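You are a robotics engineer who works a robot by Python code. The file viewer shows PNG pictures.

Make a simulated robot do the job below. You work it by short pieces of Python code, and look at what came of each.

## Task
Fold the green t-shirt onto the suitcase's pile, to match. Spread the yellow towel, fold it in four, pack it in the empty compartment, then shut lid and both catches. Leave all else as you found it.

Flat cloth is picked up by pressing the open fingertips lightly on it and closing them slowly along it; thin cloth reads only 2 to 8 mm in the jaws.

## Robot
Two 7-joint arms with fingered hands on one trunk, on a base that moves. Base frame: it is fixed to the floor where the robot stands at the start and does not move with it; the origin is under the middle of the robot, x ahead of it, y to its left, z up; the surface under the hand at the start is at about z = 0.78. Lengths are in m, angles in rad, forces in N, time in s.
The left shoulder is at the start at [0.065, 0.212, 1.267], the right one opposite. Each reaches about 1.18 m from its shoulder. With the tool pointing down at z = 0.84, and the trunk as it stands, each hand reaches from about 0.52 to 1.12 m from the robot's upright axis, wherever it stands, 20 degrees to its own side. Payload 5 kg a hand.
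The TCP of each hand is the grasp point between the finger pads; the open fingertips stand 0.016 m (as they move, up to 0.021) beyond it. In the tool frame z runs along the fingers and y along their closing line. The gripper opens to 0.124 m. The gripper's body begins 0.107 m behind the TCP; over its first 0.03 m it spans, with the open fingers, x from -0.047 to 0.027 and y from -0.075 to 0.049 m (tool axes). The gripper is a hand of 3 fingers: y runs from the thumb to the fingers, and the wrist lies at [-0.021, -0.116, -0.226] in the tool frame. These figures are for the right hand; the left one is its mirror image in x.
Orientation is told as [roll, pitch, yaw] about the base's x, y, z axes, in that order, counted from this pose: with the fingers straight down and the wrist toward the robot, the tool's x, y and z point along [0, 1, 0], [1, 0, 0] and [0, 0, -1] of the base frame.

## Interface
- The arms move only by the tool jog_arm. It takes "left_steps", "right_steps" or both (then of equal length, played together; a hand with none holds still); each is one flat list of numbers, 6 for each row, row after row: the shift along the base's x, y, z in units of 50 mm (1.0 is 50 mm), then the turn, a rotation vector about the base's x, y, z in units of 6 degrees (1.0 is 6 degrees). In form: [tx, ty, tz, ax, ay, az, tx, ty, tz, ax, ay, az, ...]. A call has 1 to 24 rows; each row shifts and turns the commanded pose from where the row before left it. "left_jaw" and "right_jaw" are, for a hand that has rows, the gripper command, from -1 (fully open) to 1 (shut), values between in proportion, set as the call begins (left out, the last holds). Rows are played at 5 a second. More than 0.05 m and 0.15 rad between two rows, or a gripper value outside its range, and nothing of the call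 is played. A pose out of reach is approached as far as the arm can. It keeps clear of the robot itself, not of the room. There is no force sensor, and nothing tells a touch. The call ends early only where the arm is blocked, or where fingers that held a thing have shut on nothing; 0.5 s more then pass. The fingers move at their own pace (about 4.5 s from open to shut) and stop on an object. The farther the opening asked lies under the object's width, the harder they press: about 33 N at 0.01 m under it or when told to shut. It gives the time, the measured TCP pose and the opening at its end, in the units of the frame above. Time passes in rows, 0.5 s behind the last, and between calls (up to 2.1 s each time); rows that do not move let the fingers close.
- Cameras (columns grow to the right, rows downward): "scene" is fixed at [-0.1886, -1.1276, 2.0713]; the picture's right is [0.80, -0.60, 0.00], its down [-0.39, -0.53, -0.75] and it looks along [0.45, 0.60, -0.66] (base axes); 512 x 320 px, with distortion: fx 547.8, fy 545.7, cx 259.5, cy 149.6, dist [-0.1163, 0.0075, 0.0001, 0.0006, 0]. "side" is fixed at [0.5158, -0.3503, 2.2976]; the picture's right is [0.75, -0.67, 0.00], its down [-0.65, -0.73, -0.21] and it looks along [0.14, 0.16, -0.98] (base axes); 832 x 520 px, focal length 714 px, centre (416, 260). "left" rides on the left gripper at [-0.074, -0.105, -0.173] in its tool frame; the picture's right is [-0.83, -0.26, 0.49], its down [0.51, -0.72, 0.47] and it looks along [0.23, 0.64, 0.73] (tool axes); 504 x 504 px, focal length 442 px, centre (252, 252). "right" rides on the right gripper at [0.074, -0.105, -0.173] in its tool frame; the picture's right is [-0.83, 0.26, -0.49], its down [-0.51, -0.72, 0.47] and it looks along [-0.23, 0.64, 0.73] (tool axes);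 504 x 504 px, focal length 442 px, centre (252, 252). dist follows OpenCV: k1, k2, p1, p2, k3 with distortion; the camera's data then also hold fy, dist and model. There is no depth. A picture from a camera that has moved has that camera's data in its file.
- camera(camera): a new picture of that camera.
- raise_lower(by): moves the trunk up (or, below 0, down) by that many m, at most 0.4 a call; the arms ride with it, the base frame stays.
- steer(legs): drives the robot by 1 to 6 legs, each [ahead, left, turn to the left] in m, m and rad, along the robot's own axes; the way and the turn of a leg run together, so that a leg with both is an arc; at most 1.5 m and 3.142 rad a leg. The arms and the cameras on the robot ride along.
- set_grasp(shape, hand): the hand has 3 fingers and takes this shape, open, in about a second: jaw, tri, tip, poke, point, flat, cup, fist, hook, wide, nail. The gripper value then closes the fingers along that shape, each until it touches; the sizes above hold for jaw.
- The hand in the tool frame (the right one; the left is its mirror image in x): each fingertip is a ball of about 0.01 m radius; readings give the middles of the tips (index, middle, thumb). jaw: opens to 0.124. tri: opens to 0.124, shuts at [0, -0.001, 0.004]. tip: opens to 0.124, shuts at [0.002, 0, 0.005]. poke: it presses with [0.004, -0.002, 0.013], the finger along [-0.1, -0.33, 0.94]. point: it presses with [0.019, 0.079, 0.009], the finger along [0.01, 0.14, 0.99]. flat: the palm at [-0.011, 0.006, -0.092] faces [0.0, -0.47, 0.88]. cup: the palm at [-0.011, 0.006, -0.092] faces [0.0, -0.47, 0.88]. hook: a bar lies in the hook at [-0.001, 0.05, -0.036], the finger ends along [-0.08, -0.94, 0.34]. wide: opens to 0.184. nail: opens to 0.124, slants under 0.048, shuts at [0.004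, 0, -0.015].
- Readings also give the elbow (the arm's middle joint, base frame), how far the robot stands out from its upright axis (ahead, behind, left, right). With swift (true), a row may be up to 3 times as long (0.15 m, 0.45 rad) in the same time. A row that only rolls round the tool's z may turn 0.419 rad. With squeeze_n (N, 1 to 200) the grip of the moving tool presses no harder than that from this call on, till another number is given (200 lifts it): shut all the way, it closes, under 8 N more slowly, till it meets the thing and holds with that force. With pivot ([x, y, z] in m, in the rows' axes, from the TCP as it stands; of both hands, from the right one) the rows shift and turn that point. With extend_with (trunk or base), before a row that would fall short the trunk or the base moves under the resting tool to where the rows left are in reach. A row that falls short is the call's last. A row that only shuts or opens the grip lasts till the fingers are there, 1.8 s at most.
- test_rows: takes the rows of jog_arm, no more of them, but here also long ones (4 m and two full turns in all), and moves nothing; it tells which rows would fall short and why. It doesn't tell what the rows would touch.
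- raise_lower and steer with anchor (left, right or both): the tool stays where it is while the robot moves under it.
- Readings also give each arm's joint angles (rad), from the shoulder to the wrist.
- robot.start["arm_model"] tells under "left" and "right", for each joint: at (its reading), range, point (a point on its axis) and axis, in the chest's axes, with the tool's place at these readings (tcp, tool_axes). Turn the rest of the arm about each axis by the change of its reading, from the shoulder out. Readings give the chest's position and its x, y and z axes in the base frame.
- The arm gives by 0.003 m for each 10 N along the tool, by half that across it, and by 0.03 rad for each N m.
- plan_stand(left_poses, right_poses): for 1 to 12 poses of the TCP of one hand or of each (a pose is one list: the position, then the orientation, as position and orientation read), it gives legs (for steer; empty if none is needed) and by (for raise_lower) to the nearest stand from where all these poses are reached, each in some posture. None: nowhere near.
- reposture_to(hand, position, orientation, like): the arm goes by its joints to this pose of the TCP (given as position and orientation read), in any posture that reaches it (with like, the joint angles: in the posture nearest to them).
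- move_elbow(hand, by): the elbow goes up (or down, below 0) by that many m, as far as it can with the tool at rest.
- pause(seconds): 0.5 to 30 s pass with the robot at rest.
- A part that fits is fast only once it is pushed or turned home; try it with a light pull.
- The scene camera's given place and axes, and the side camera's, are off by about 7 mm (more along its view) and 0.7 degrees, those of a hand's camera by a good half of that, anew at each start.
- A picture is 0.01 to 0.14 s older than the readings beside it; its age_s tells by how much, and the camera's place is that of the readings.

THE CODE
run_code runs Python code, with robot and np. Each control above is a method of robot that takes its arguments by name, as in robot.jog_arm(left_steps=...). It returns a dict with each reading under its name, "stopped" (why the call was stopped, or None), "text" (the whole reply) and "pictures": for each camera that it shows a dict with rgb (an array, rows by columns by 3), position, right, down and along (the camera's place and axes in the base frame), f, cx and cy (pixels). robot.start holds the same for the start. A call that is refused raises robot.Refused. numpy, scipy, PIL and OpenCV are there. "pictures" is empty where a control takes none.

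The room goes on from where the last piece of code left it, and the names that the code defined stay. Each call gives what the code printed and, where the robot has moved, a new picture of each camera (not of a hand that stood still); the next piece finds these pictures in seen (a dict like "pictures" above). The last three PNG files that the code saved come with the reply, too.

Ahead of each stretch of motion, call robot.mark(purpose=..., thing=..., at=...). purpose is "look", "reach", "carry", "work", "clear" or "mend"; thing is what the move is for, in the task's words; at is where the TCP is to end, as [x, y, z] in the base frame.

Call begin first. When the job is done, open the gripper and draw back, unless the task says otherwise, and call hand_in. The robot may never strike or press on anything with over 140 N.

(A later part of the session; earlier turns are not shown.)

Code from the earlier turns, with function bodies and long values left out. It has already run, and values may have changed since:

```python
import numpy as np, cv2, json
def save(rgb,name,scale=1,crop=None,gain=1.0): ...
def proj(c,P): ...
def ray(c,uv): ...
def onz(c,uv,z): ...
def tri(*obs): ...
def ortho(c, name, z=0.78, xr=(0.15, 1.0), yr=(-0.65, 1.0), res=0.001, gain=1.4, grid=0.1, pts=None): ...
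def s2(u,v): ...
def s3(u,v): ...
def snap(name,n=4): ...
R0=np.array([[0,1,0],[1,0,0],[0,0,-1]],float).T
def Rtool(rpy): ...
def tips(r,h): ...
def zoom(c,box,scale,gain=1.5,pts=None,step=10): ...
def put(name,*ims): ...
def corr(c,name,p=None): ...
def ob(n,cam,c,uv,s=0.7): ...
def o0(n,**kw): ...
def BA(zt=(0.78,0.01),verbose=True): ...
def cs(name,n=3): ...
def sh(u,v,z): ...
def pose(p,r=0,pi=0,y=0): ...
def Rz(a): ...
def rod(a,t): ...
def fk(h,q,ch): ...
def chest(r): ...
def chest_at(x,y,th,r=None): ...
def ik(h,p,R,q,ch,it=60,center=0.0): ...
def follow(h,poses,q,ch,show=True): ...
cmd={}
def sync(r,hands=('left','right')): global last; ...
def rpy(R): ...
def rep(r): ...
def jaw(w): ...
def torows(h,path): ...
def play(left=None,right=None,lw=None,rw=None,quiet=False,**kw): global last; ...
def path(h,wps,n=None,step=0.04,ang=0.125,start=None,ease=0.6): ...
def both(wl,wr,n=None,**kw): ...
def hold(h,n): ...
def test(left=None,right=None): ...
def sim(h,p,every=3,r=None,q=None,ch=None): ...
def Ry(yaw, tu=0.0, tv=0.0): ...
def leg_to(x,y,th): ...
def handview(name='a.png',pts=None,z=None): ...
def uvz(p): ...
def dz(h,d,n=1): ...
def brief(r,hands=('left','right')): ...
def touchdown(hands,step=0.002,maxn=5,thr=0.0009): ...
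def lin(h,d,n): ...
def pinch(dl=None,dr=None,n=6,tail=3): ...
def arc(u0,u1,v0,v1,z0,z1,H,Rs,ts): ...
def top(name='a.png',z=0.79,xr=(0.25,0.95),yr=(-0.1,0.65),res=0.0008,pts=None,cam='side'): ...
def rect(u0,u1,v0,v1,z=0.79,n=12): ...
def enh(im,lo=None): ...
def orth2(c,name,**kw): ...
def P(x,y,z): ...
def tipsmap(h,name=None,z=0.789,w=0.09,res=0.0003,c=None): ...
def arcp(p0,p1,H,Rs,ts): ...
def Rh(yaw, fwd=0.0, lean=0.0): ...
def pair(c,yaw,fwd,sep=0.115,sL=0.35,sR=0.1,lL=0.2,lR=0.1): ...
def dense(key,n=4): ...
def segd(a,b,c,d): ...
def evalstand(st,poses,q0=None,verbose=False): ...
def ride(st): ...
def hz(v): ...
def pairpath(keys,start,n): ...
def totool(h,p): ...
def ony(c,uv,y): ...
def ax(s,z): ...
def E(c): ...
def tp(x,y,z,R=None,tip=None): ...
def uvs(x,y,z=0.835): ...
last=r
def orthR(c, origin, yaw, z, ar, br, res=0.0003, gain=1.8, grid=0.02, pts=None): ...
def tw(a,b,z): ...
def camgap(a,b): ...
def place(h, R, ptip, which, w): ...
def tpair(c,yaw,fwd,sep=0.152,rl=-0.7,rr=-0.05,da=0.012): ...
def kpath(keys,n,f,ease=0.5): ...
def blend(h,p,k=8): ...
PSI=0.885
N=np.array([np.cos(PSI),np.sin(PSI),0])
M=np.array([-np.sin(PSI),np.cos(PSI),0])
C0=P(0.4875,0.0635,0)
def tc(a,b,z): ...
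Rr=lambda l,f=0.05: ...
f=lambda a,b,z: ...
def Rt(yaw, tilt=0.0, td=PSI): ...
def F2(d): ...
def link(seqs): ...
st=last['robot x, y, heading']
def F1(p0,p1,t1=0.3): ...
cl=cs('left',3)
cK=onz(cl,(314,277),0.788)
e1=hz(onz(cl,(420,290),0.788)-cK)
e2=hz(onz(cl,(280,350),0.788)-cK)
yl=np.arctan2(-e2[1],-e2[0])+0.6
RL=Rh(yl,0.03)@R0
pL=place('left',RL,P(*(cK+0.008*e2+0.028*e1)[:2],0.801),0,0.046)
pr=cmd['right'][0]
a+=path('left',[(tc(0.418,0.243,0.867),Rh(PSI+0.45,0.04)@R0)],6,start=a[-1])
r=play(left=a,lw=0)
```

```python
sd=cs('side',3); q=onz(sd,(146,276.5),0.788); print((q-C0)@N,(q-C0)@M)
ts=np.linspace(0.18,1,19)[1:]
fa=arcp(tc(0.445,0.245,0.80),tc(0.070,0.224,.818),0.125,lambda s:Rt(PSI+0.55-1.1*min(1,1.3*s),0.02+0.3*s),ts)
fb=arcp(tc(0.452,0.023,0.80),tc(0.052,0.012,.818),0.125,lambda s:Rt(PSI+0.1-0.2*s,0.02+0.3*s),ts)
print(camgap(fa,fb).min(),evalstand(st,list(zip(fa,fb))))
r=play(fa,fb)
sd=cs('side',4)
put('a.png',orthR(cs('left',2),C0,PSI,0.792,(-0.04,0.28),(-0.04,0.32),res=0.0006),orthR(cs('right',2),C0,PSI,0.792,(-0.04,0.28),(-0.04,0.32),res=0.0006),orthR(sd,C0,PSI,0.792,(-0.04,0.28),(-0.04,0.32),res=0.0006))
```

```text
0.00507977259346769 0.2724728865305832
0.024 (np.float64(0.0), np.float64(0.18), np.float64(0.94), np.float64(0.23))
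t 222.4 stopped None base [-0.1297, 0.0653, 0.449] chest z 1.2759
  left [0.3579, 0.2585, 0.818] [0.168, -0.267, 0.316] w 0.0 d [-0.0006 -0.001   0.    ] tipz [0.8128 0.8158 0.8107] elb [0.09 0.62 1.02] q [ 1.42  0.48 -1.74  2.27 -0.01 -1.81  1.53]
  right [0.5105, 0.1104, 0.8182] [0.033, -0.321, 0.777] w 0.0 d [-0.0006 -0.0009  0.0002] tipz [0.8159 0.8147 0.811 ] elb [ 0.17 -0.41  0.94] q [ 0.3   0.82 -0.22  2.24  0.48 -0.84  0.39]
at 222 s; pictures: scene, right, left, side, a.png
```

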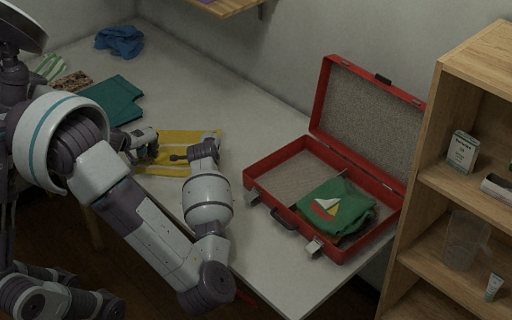

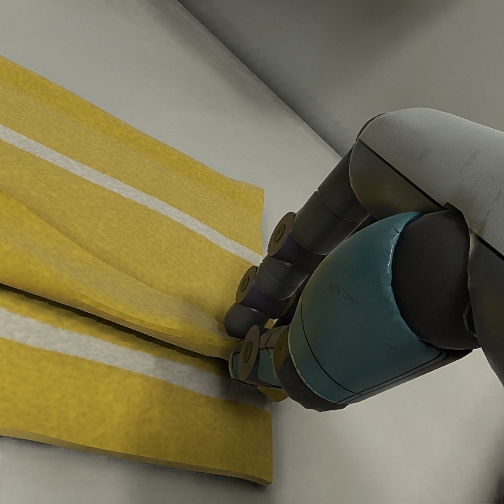

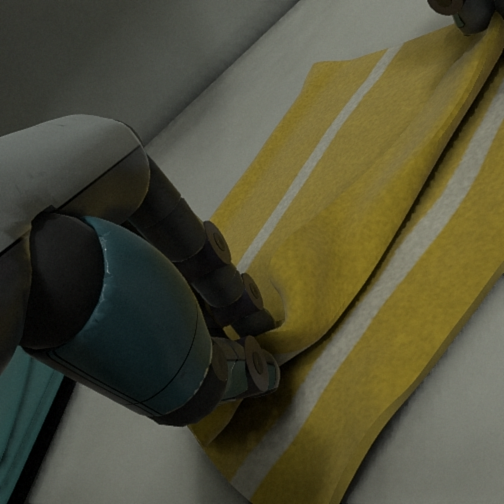

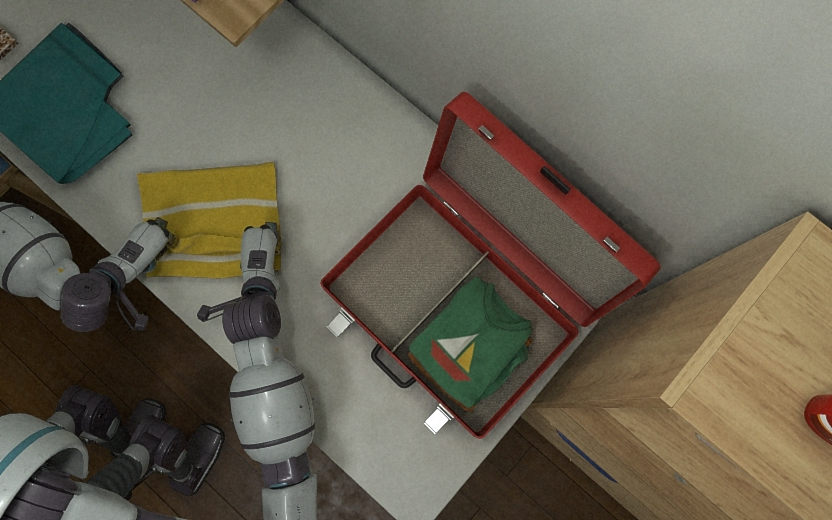

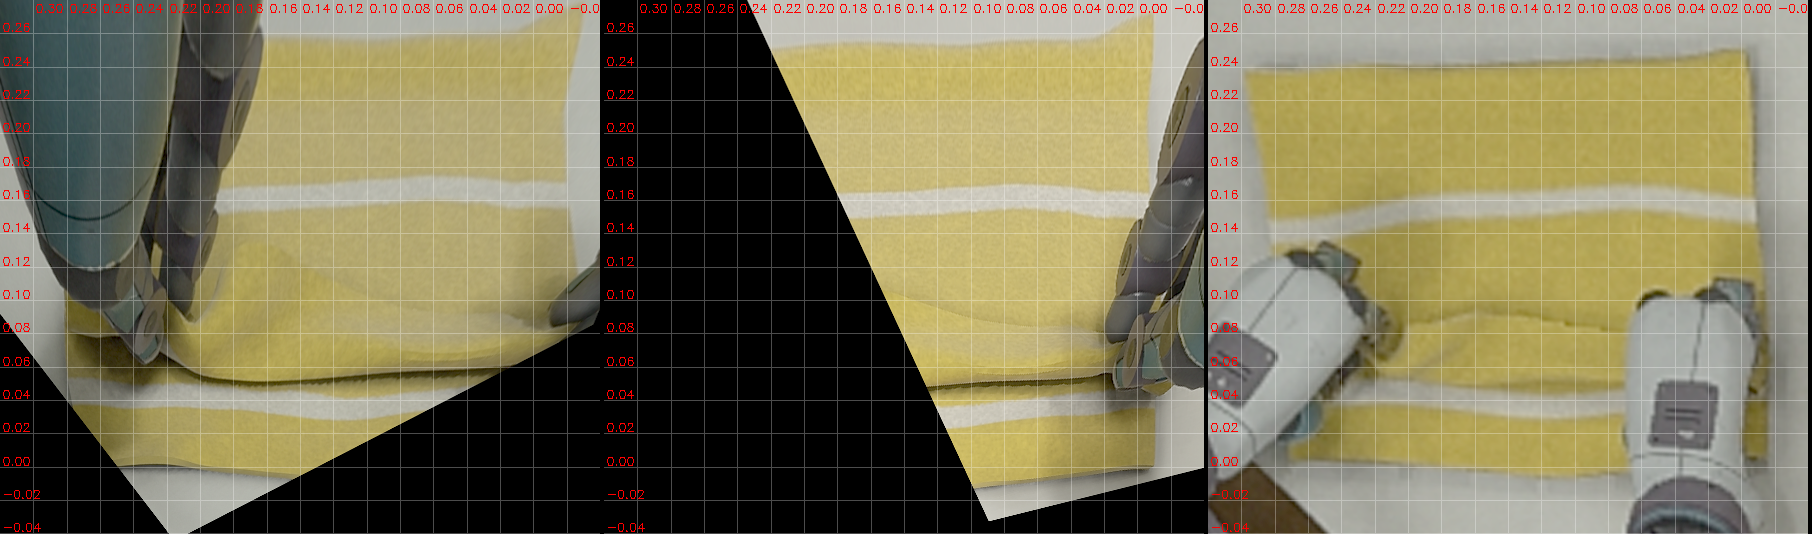

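```python
import inspect
s=cs('side',4); sc=cs('scene',4); l=cs('left'); rr=cs('right')
put('a.png',orthR(s,C0,PSI,0.79,(-0.08,0.32),(-0.12,0.40),res=0.0006,grid=0.04))
put('b.png',E(l['rgb']) if False else l['rgb'],rr['rgb'])
put('c.png',zoom(sc,(120,40,420,240),3,step=20))
```

```text
at 222 s; pictures: a.png, b.png, c.png
```

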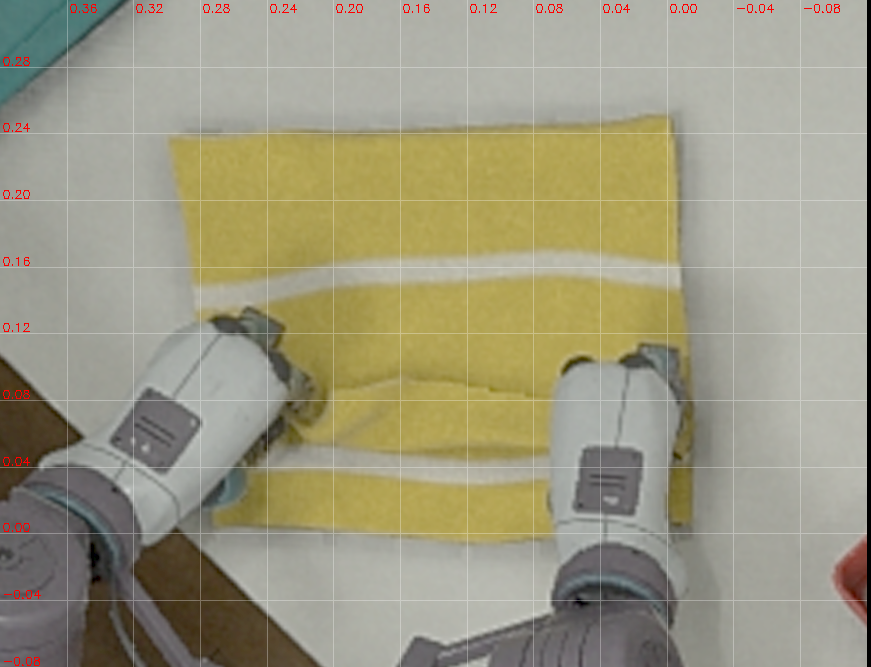

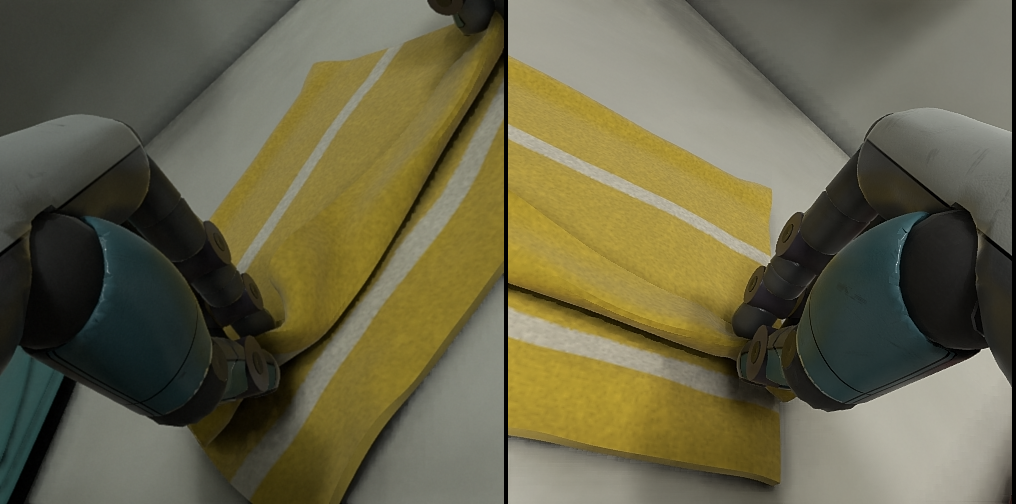

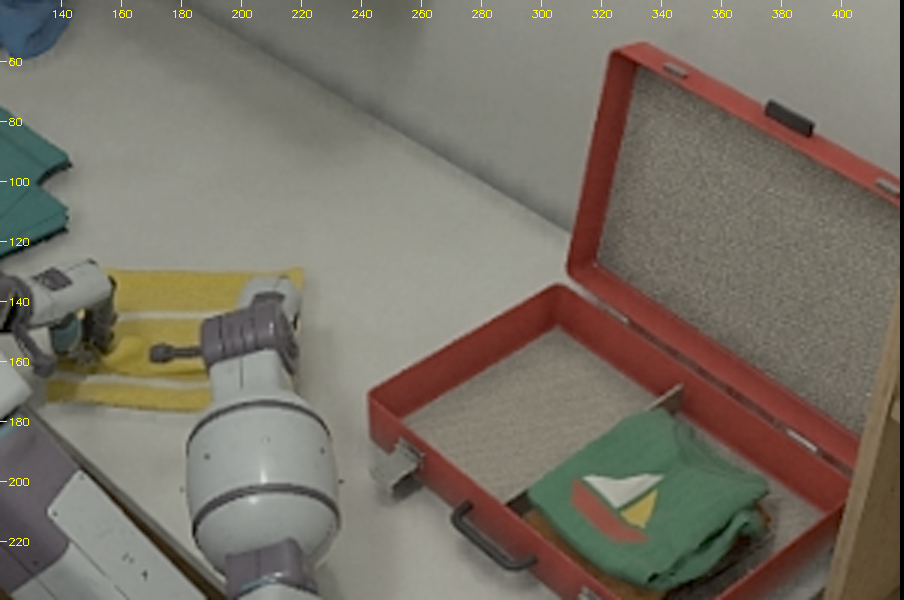

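```python
print({k:last[k] for k in last if k not in('text','pictures')})
robot.mark(purpose='clear',thing='yellow towel',at=[float(v) for v in cmd['right'][0]+[0,0,0.022]])
pl=lin('left',-0.004*N+np.array([0,0,0.020]),8); pr=lin('right',-0.004*N+np.array([0,0,0.020]),8)
r=play(pl,pr,lw=0.045,rw=0.045)
s=cs('side',4); l=cs('left'); rr=cs('right')
put('a.png',orthR(s,C0,PSI,0.79,(-0.08,0.32),(-0.12,0.40),res=0.0006,grid=0.04))
put('b.png',l['rgb'],rr['rgb'])
```

```text
{'stopped': None, 'time_s': 222.4, 'left_position': [0.3579, 0.2585, 0.818], 'left_orientation': [0.168, -0.267, 0.316], 'left_gripper_width': 0.0, 'left_shape': 'jaw', 'left_fingertips': [[-0.0073, 0.0078, 0.0064], [0.0149, 0.0021, 0.0054], [-0.0019, -0.0154, 0.0031]], 'left_joint angles': [1.421, 0.485, -1.735, 2.269, -0.01, -1.808, 1.531], 'left_elbow': [0.0859, 0.6169, 1.0209], 'right_position': [0.5105, 0.1104, 0.8182], 'right_orientation': [0.033, -0.321, 0.777], 'right_gripper_width': 0.0, 'right_shape': 'jaw', 'right_fingertips': [[0.0092, 0.0076, 0.0053], [-0.0152, 0.0064, 0.0053], [-0.0009, -0.0091, 0.0045]], 'right_joint angles': [0.304, 0.824, -0.222, 2.236, 0.478, -0.836, 0.387], 'right_elbow': [0.17, -0.4091, 0.935], "left joints allow a turn about the tool's z of": [1.92, -1.571], "right joints allow a turn about the tool's z of": [1.222, -4.014], 'trunk travel left (down, up)': [-0.46, 0.104], 'robot x, y, heading': [-0.1297, 0.0653, 0.449], 'stands out': [0.64, 0.26, 0.48, 0.65], 'chest position': [-0.0828, 0.0877, 1.2759], 'chest axes': [[0.8181, 0.3955, -0.4176], [-0.4352, 0.9003, 0.0], [0.376, 0.1817, 0.9086]]}
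t 224.3 stopped None base [-0.1297, 0.0653, 0.449] chest z 1.276
  left [0.356, 0.2558, 0.8383] [0.171, -0.274, 0.314] w 0.0465 d [ 0.0001 -0.0006  0.0003] tipz [0.8407 0.8442 0.8261] elb [0.09 0.62 1.03] q [ 1.44  0.48 -1.72  2.3   0.01 -1.84  1.52]
  right [0.5086, 0.1075, 0.8381] [0.033, -0.321, 0.777] w 0.0458 d [-0.     -0.0007  0.0001] tipz [0.8436 0.8434 0.8229] elb [ 0.18 -0.41  0.94] q [ 0.31  0.84 -0.2   2.27  0.5  -0.87  0.4 ]
at 224 s; pictures: scene, right, left, side, a.png, b.png
```

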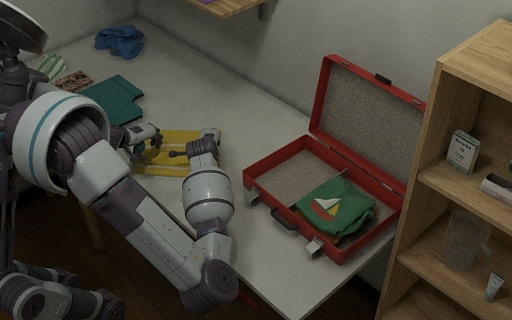

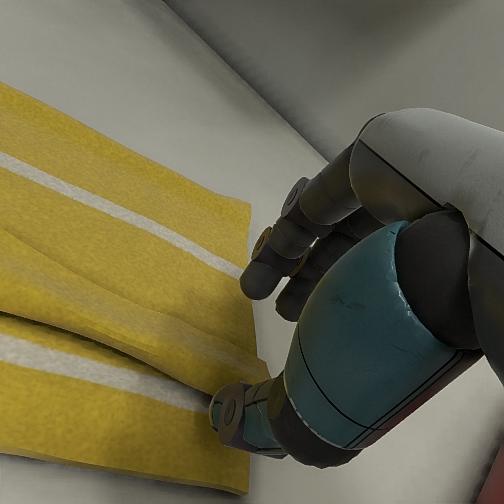

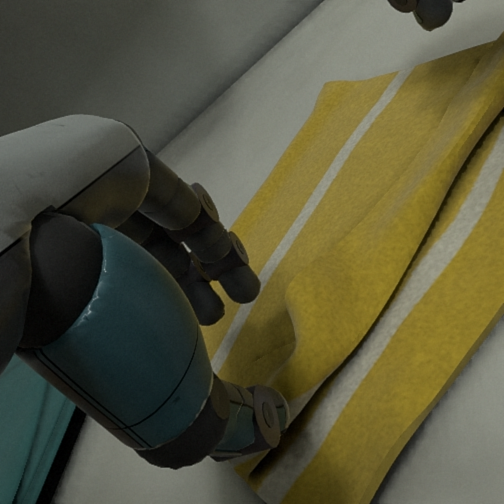

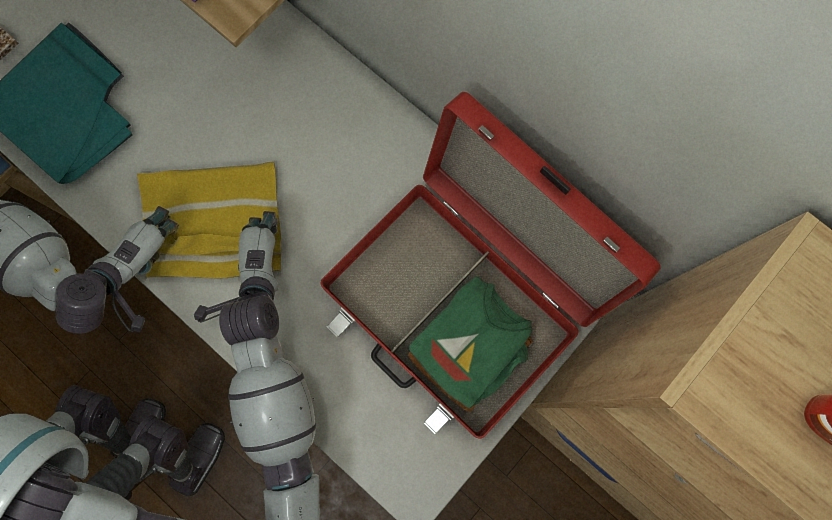

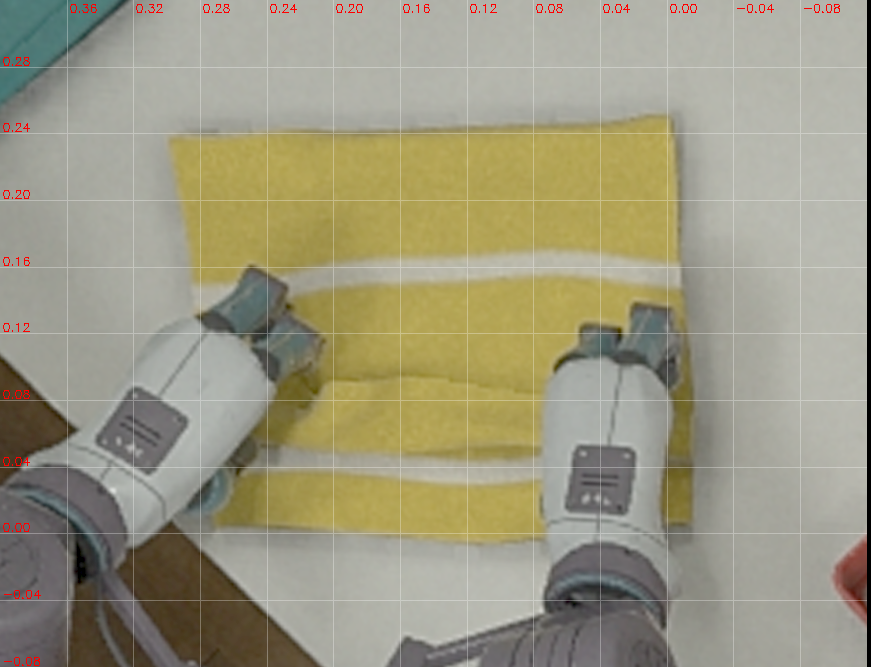

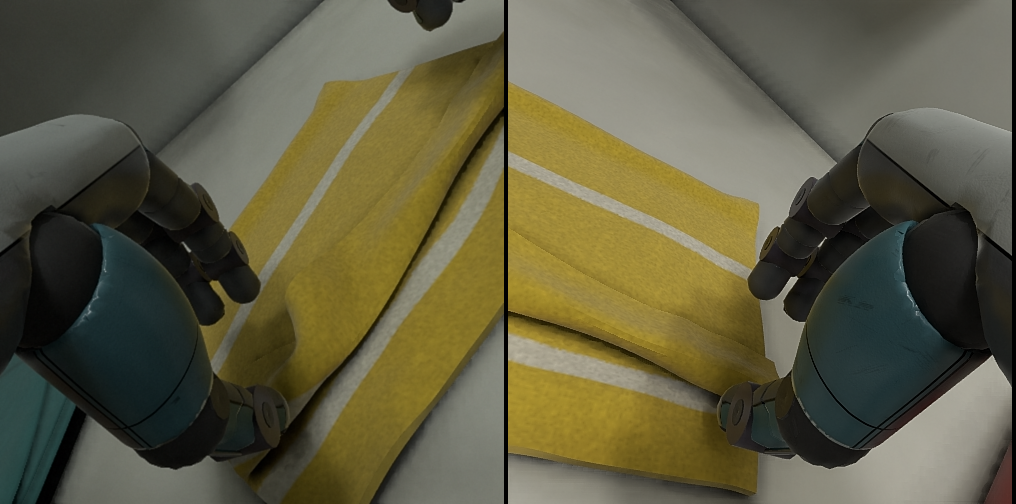

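```python
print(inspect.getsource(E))
l=cs('left',5); rr=cs('right',5)
put('a.png',E(zoom(l,(180,0,504,504),2,step=0)) if True else 0)
put('b.png',E(zoom(rr,(0,160,330,504),3,step=0)))
put('c.png',E(orthR(l,C0,PSI,0.797,(-0.02,0.16),(0.0,0.32),res=0.0004,grid=0.02)),E(orthR(rr,C0,PSI,0.797,(-0.02,0.16),(-0.04,0.16),res=0.0004,grid=0.02)))
```

```text
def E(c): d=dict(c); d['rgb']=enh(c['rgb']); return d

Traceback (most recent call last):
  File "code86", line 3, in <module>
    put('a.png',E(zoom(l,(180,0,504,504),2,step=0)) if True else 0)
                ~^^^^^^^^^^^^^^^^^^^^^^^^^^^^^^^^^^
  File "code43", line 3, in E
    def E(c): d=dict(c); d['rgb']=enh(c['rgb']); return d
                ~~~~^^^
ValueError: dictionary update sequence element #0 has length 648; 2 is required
at 224 s; pictures: none, as the robot has not moved
```

```python
put('a.png',zoom(E(l),(180,0,504,504),2,gain=1.1,step=0))
put('b.png',zoom(E(rr),(0,160,330,504),3,gain=1.1,step=0))
put('c.png',orthR(E(l),C0,PSI,0.797,(-0.02,0.16),(0.0,0.32),res=0.0004,grid=0.02,gain=1.2),orthR(E(rr),C0,PSI,0.797,(-0.02,0.16),(-0.04,0.16),res=0.0004,grid=0.02,gain=1.2))
```

```text
at 224 s; pictures: a.png, b.png, c.png
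```

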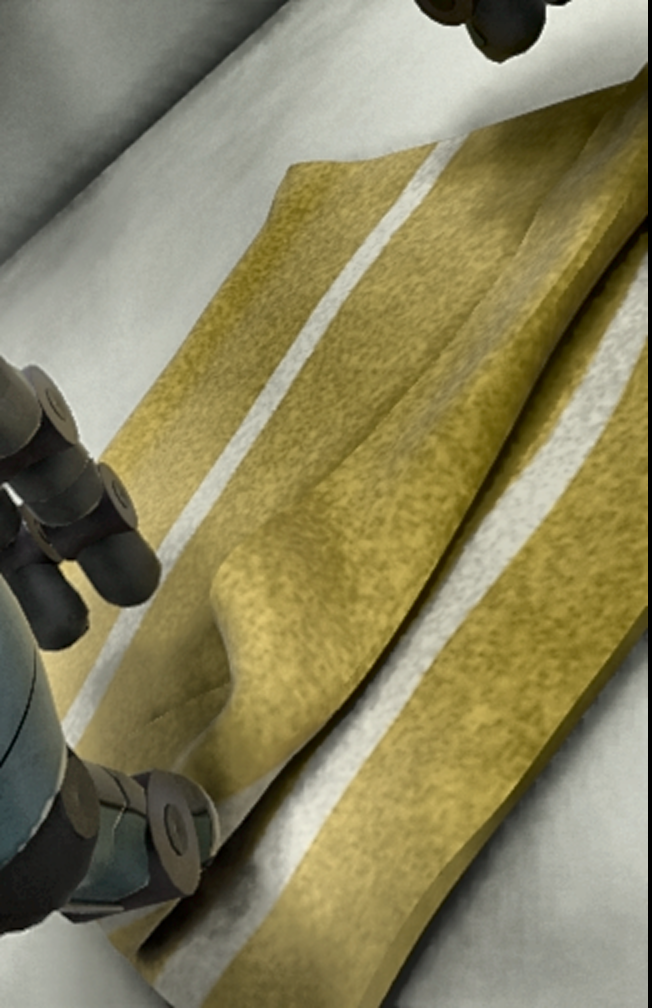

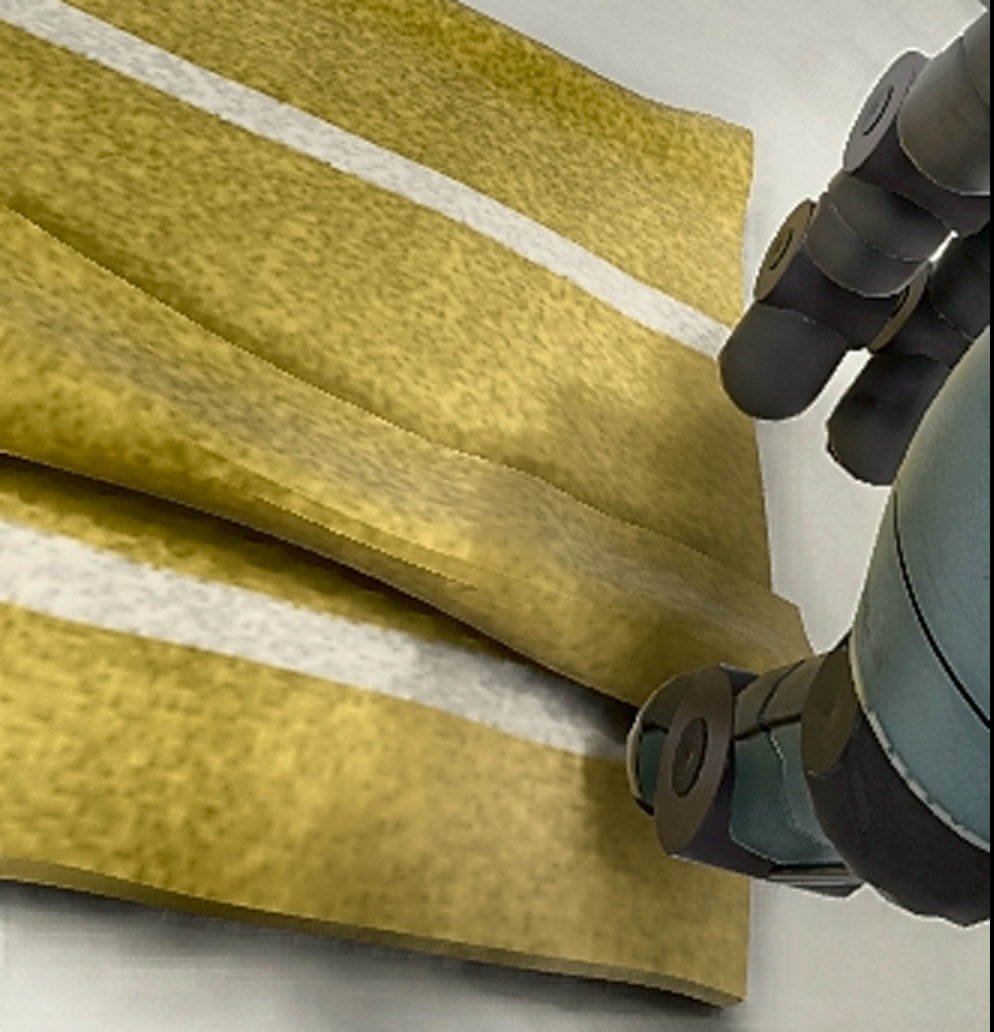

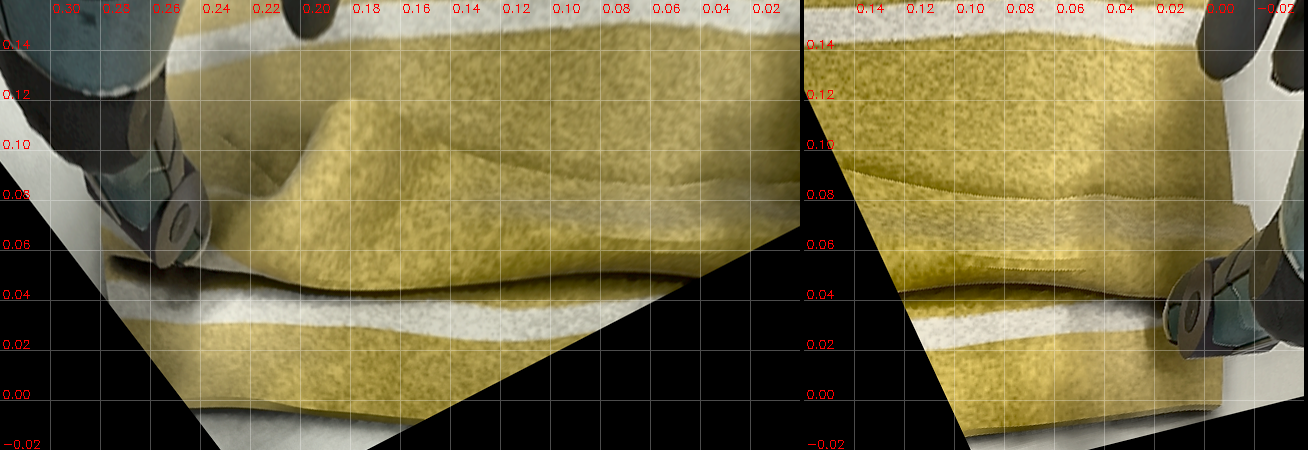

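```python
W=0.08
RL=Rt(0.38,-0.15); RR=Rt(0.80,-0.15)
def midtip(h,R,pt,w):
    return (place(h,R,pt,0,w)+place(h,R,pt,1,w))/2
pL=midtip('left',RL,tc(0.115,0.235,0.835),W); pR=midtip('right',RR,tc(0.10,0.025,0.835),W)
a,b=both([(pL,RL)],[(pR,RR)],n=7)
print(camgap(a,b)); sim('left',a); sim('right',b)
for h,p,R in(('left',pL,RL),('right',pR,RR)):
    s_=1 if h=='right' else -1
    for t in ([0.008*s_,W/2+0.0095,0.005],[-0.015*s_,W/2+0.0095,0.005],[0,-W/2-0.01,0.0035]):
        q=p+R@np.array(t); print(h,np.round([(q-C0)@N,(q-C0)@M,q[2]],4))
eL=pL-0.12*N+[0,0,-0.03]; eR=pR-0.11*N+[0,0,-0.03]
print(evalstand(last['robot x, y, heading'],[((pL,RL),(pR,RR)),((eL,RL),(eR,RR))],verbose=True))
test(a+[(eL,RL)],b+[(eR,RR)])
for pp in a: 
    print(np.round((pp[0]+pp[1]@np.array([0,-0.045,0.0035]))[2],4),end=' ')
```

```text
[0.086 0.087 0.088 0.089 0.09  0.091 0.092]
left maxerr 0.0000 minmarg 0.19 min elbow z 1.03 end q [ 1.41  0.66 -1.45  2.31  0.55 -1.58  1.51] elb [0.03 0.67 1.05]
right maxerr 0.0000 minmarg 0.24 min elbow z 0.94 end q [ 0.73  0.79 -0.45  2.19  0.71 -1.5   0.41] elb [ 0.29 -0.33  0.95]
left [0.1095 0.2249 0.8358]
left [0.1205 0.2451 0.8342]
left [0.0274 0.2801 0.8497]
right [0.101  0.0365 0.8349]
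right [0.099  0.0135 0.8351]
right [0.0025 0.0369 0.8513]
l [0.33 0.28 0.85] e0.000 [ 1.41  0.66 -1.45  2.31  0.55 -1.58  1.51] elb [0.03 0.67 1.05] wr [0.24 0.28 1.08]
r [0.5  0.12 0.85] e0.000 [ 0.74  0.8  -0.46  2.19  0.71 -1.49  0.41] elb [ 0.29 -0.34  0.95] wr [0.45 0.05 1.09]
(np.float64(0.0), np.float64(0.11), np.float64(0.95), np.float64(0.31))
every row is in reach
left fingertips at the last pose, as now bent (base frame): [[0.291, 0.19, 0.809], [0.282, 0.212, 0.807], [0.227, 0.174, 0.819]]
right fingertips at the last pose, as now bent (base frame): [[0.441, 0.067, 0.808], [0.458, 0.051, 0.808], [0.401, 0.015, 0.819]]
0.8249 0.8283 0.8329 0.8383 0.8431 0.8466 0.8491
at 224 s; pictures: scene, side
```

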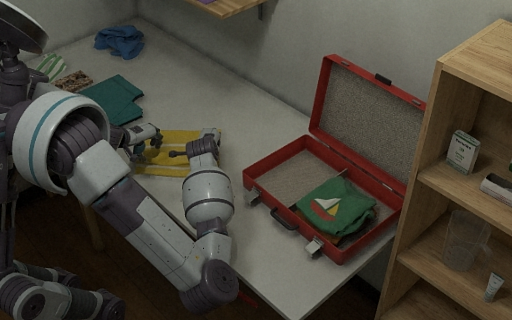

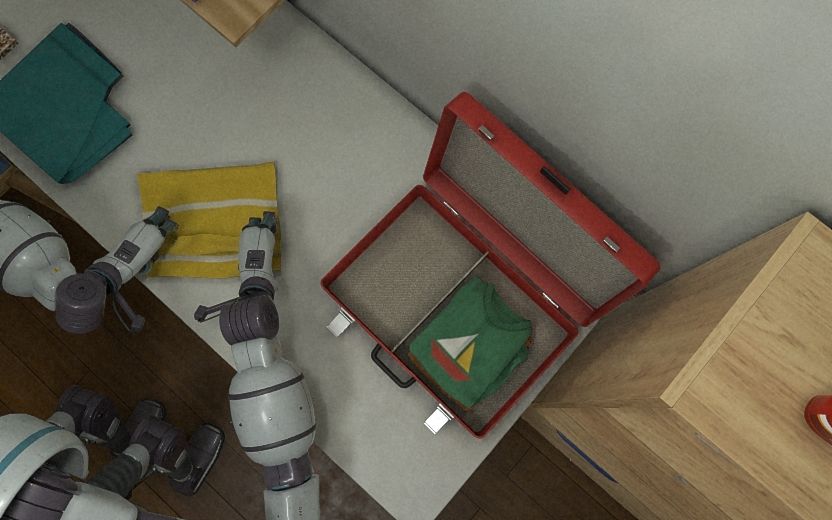

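```python
robot.mark(purpose='reach',thing='yellow towel',at=[float(v) for v in pR])
r=play(a,b,lw=W,rw=W)
s=cs('side',4); l=cs('left',4); rr=cs('right',4)
put('a.png',orthR(s,C0,PSI,0.79,(-0.08,0.32),(-0.12,0.40),res=0.0006,grid=0.04))
put('b.png',zoom(E(l),(150,100,504,504),2,gain=1.1,step=0),zoom(E(rr),(0,100,354,504),2,gain=1.1,step=0))
put('c.png',orthR(E(l),C0,PSI,0.797,(-0.02,0.16),(0.08,0.32),res=0.0004,grid=0.02,gain=1.2,pts=tips(r,'left')),orthR(E(rr),C0,PSI,0.797,(-0.02,0.16),(-0.04,0.2),res=0.0004,grid=0.02,gain=1.2,pts=tips(r,'right')))
```

```text
t 226.2 stopped None base [-0.1297, 0.0653, 0.449] chest z 1.2761
  left [0.3347, 0.2797, 0.8465] [-0.075, 0.134, 0.375] w 0.0773 d [ 0.0001 -0.001  -0.0002] tipz [0.836  0.8339 0.8498] elb [0.03 0.67 1.05] q [ 1.42  0.66 -1.46  2.31  0.55 -1.58  1.51]
  right [0.4946, 0.1244, 0.8481] [-0.016, 0.148, 0.796] w 0.078 d [-0.0007 -0.0003  0.0008] tipz [0.8362 0.8356 0.8512] elb [ 0.29 -0.33  0.95] q [ 0.73  0.79 -0.45  2.19  0.7  -1.5   0.41]
at 226 s; pictures: scene, right, left, side, a.png, b.png, c.png
```

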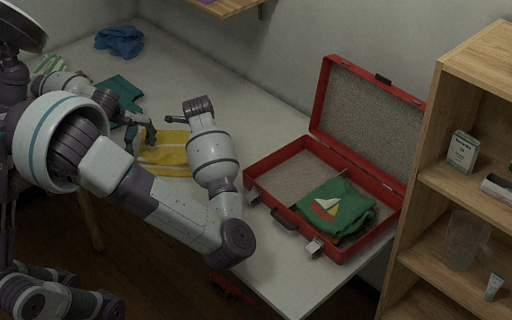

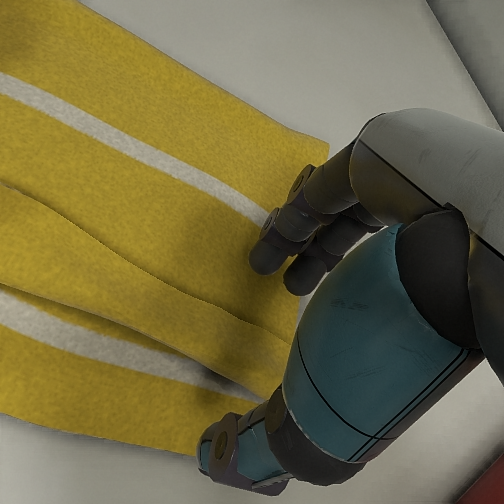

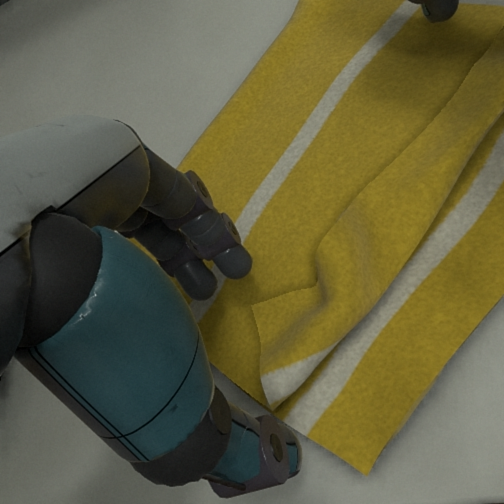

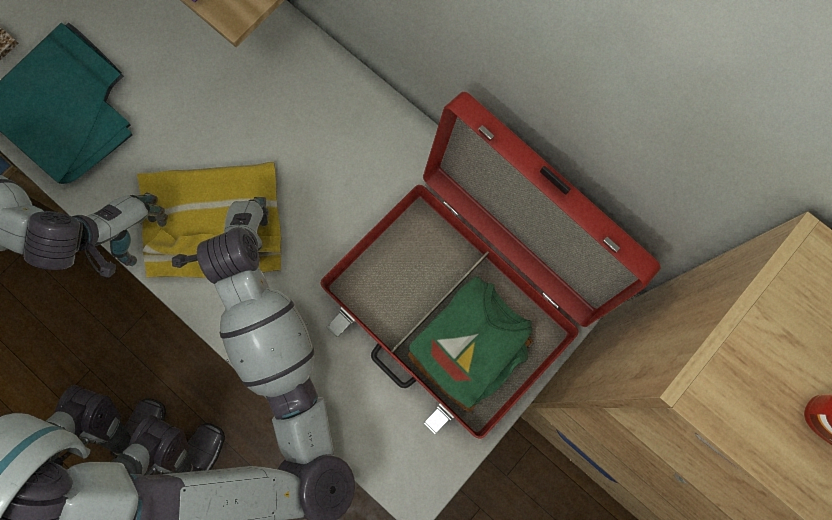

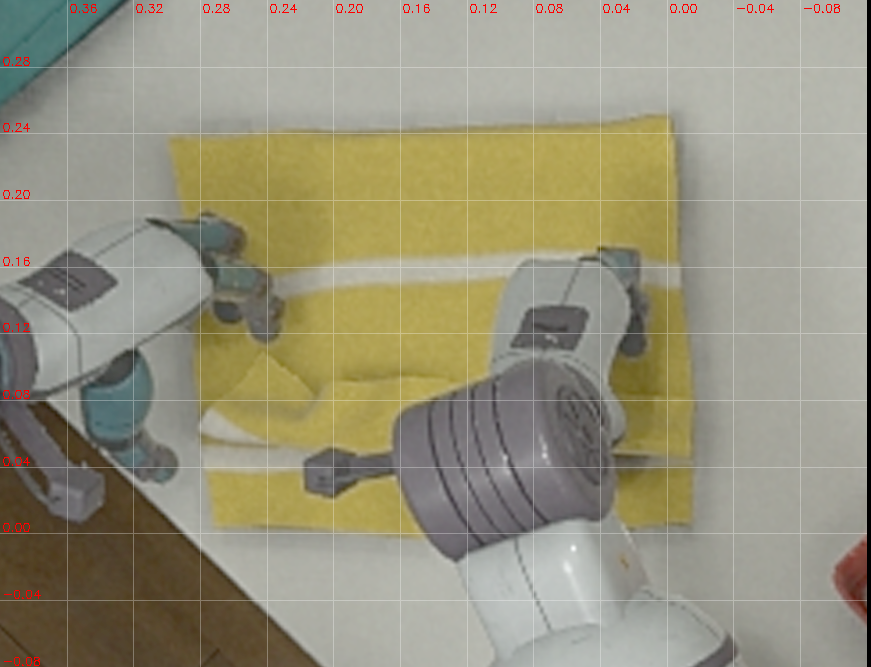

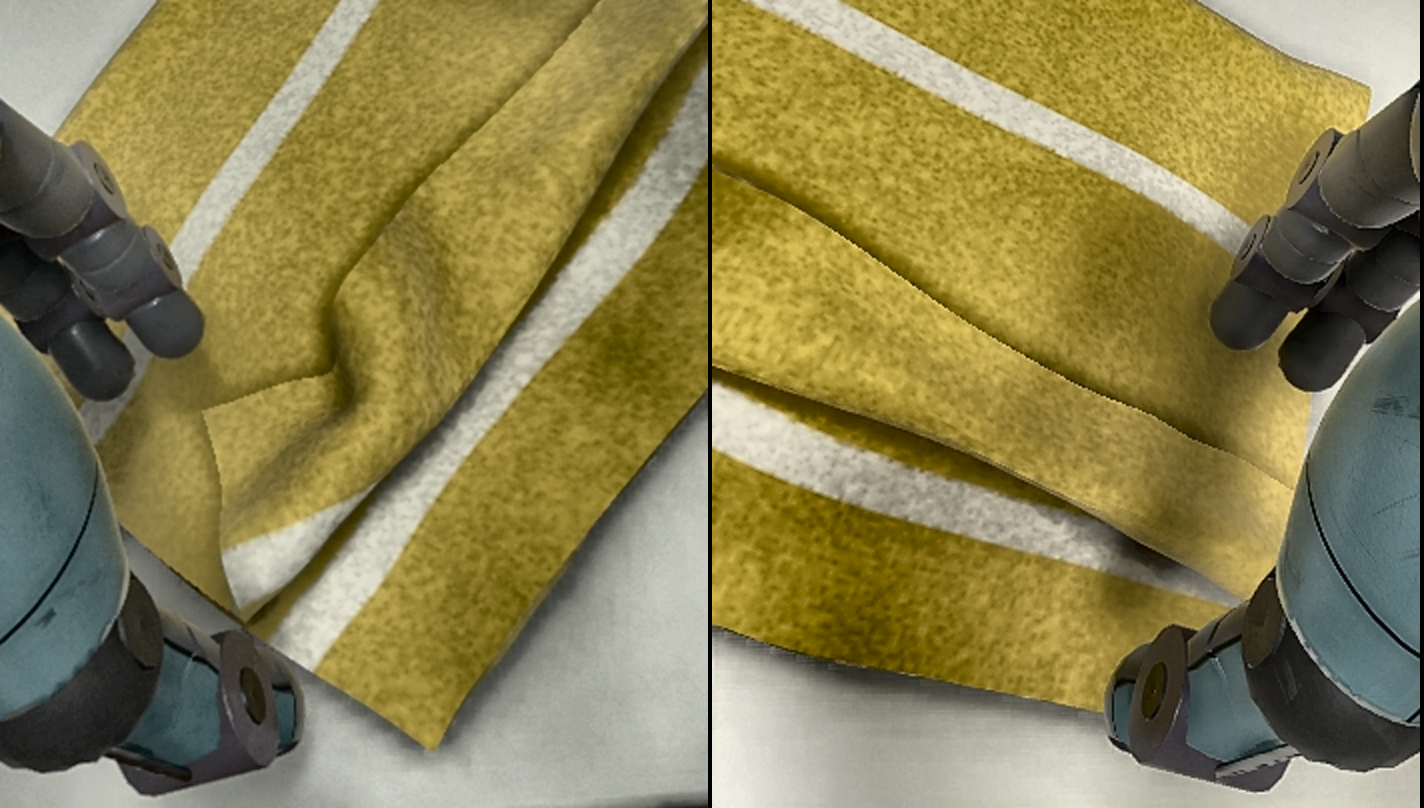

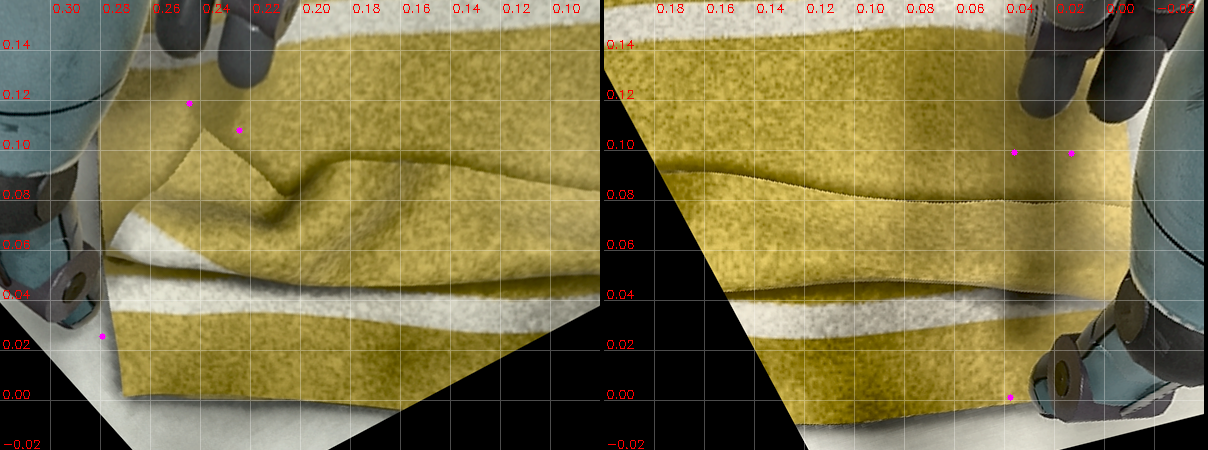

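```python
robot.mark(purpose='work',thing='yellow towel',at=[float(v) for v in midtip('right',RR,tc(0.0,0.025,0.803),W)])
pL=midtip('left',RL,tc(0.122,0.238,0.8035),W); pR=midtip('right',RR,tc(0.096,0.027,0.8035),W)
a,b=both([(pL,RL)],[(pR,RR)],n=4)
f0={h:np.array(last[h+'_fingertips']) for h in('left','right')}
r=play(a,b); brief(r)
for h in f0: print(h,np.round((np.array(r[h+'_fingertips'])-f0[h])*1000,1).tolist())
l=cs('left',3); rr=cs('right',3)
put('b.png',zoom(E(l),(150,100,504,504),2,gain=1.1,step=0),zoom(E(rr),(0,100,354,504),2,gain=1.1,step=0))
```

```text
t 227.5 stopped None base [-0.1297, 0.0653, 0.449] chest z 1.2762
  left [0.3368, 0.2872, 0.8155] [-0.077, 0.131, 0.373] w 0.0773 d [ 0.0001 -0.0008  0.0003] tipz [0.8051 0.803  0.8187] elb [0.01 0.67 1.04] q [ 1.38  0.68 -1.48  2.27  0.5  -1.52  1.49]
  right [0.4907, 0.1227, 0.8162] [-0.016, 0.148, 0.796] w 0.078 d [-0.0005 -0.0001  0.0004] tipz [0.8043 0.8037 0.8193] elb [ 0.28 -0.34  0.94] q [ 0.68  0.79 -0.46  2.17  0.66 -1.44  0.4 ]
l cmdz 0.8152 d [ 0.1 -0.8  0.3] ori [-4. -2. -2.] tips [4.7 5.1 3.6] | r cmdz 0.8158 d [-0.5 -0.1  0.4] ori [-1. -3. -3.] tips [4.7 5.4 4.4]
left [[0.0, 0.0, 0.0], [0.0, 0.0, 0.0], [0.0, 0.0, 0.0]]
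right [[0.0, 0.0, 0.0], [0.0, 0.0, 0.0], [0.0, 0.0, 0.0]]
at 228 s; pictures: scene, right, left, side, b.png
```

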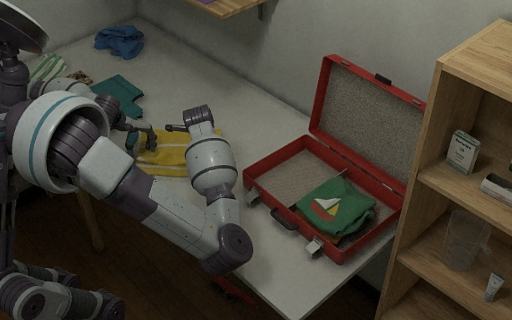

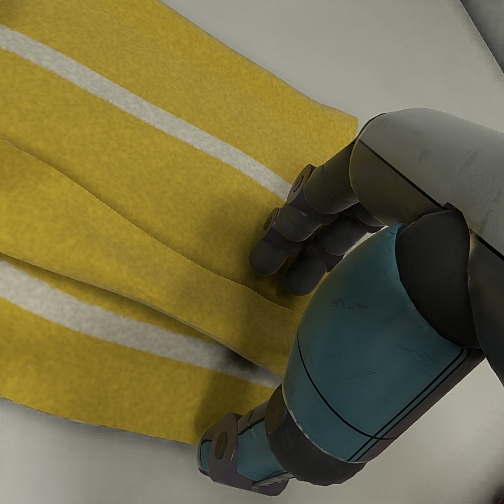

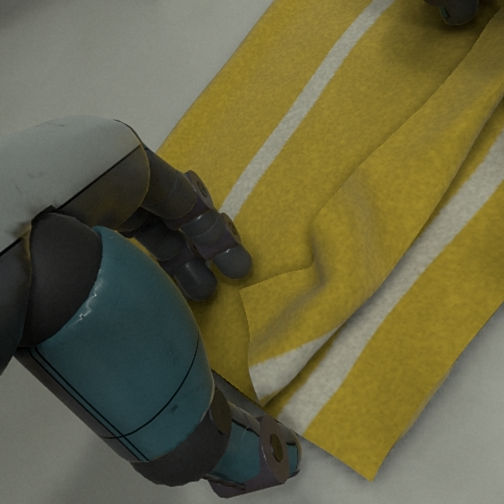

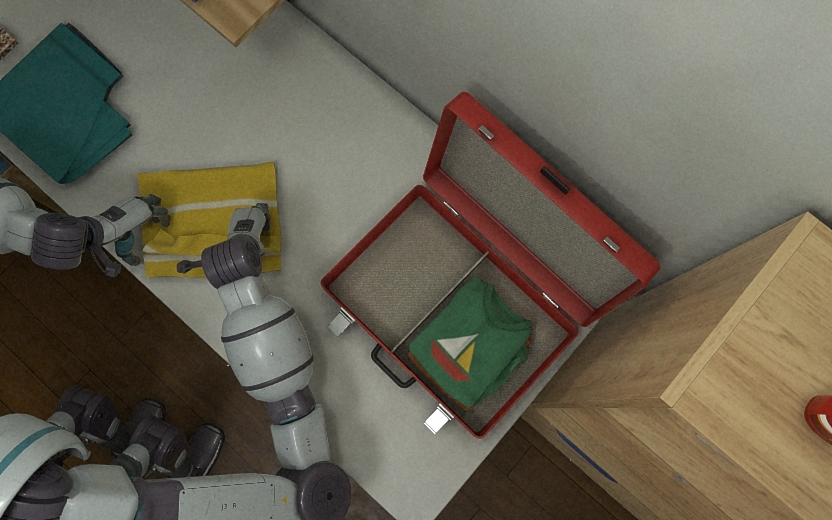

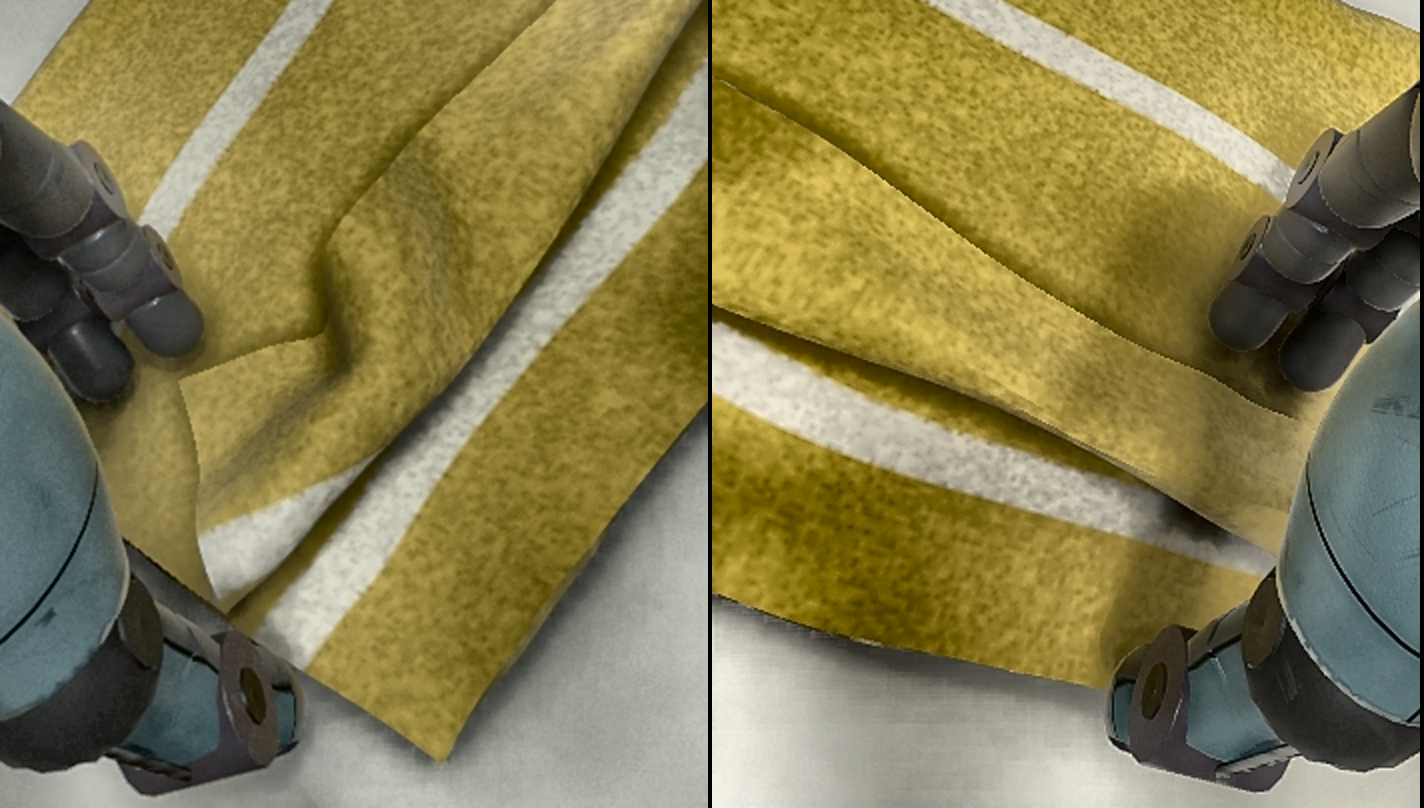

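```python
r=play(lin('left',-0.065*N+0.012*M+np.array([0,0,-0.0005]),7),lin('right',-0.052*N,7)); brief(r)
s=cs('side',4); l=cs('left',3); rr=cs('right',3)
put('a.png',orthR(s,C0,PSI,0.79,(-0.08,0.32),(-0.12,0.40),res=0.0006,grid=0.04))
put('b.png',zoom(E(l),(150,100,504,504),2,gain=1.1,step=0),zoom(E(rr),(0,100,354,504),2,gain=1.1,step=0))
```

```text
t 229.5 stopped None base [-0.1297, 0.0653, 0.449] chest z 1.2755
  left [0.2864, 0.2447, 0.8146] [-0.075, 0.131, 0.375] w 0.0788 d [ 0.0002 -0.0006 -0.0001] tipz [0.8042 0.8033 0.8178] elb [0.02 0.66 1.02] q [ 1.34  0.64 -1.53  2.37  0.42 -1.64  1.59]
  right [0.4581, 0.0823, 0.8161] [-0.016, 0.148, 0.796] w 0.078 d [-0.0002 -0.0003  0.0003] tipz [0.8042 0.8036 0.8192] elb [ 0.25 -0.39  0.96] q [ 0.56  0.88 -0.4   2.27  0.68 -1.4   0.43]
l cmdz 0.8147 d [ 0.2 -0.6 -0.1] ori [-2. -1.  0.] tips [4.7 3.8 3.6] | r cmdz 0.8158 d [-0.2 -0.3  0.3] ori [-1. -3. -3.] tips [4.7 5.4 4.4]
at 230 s; pictures: scene, right, left, side, a.png, b.png
```

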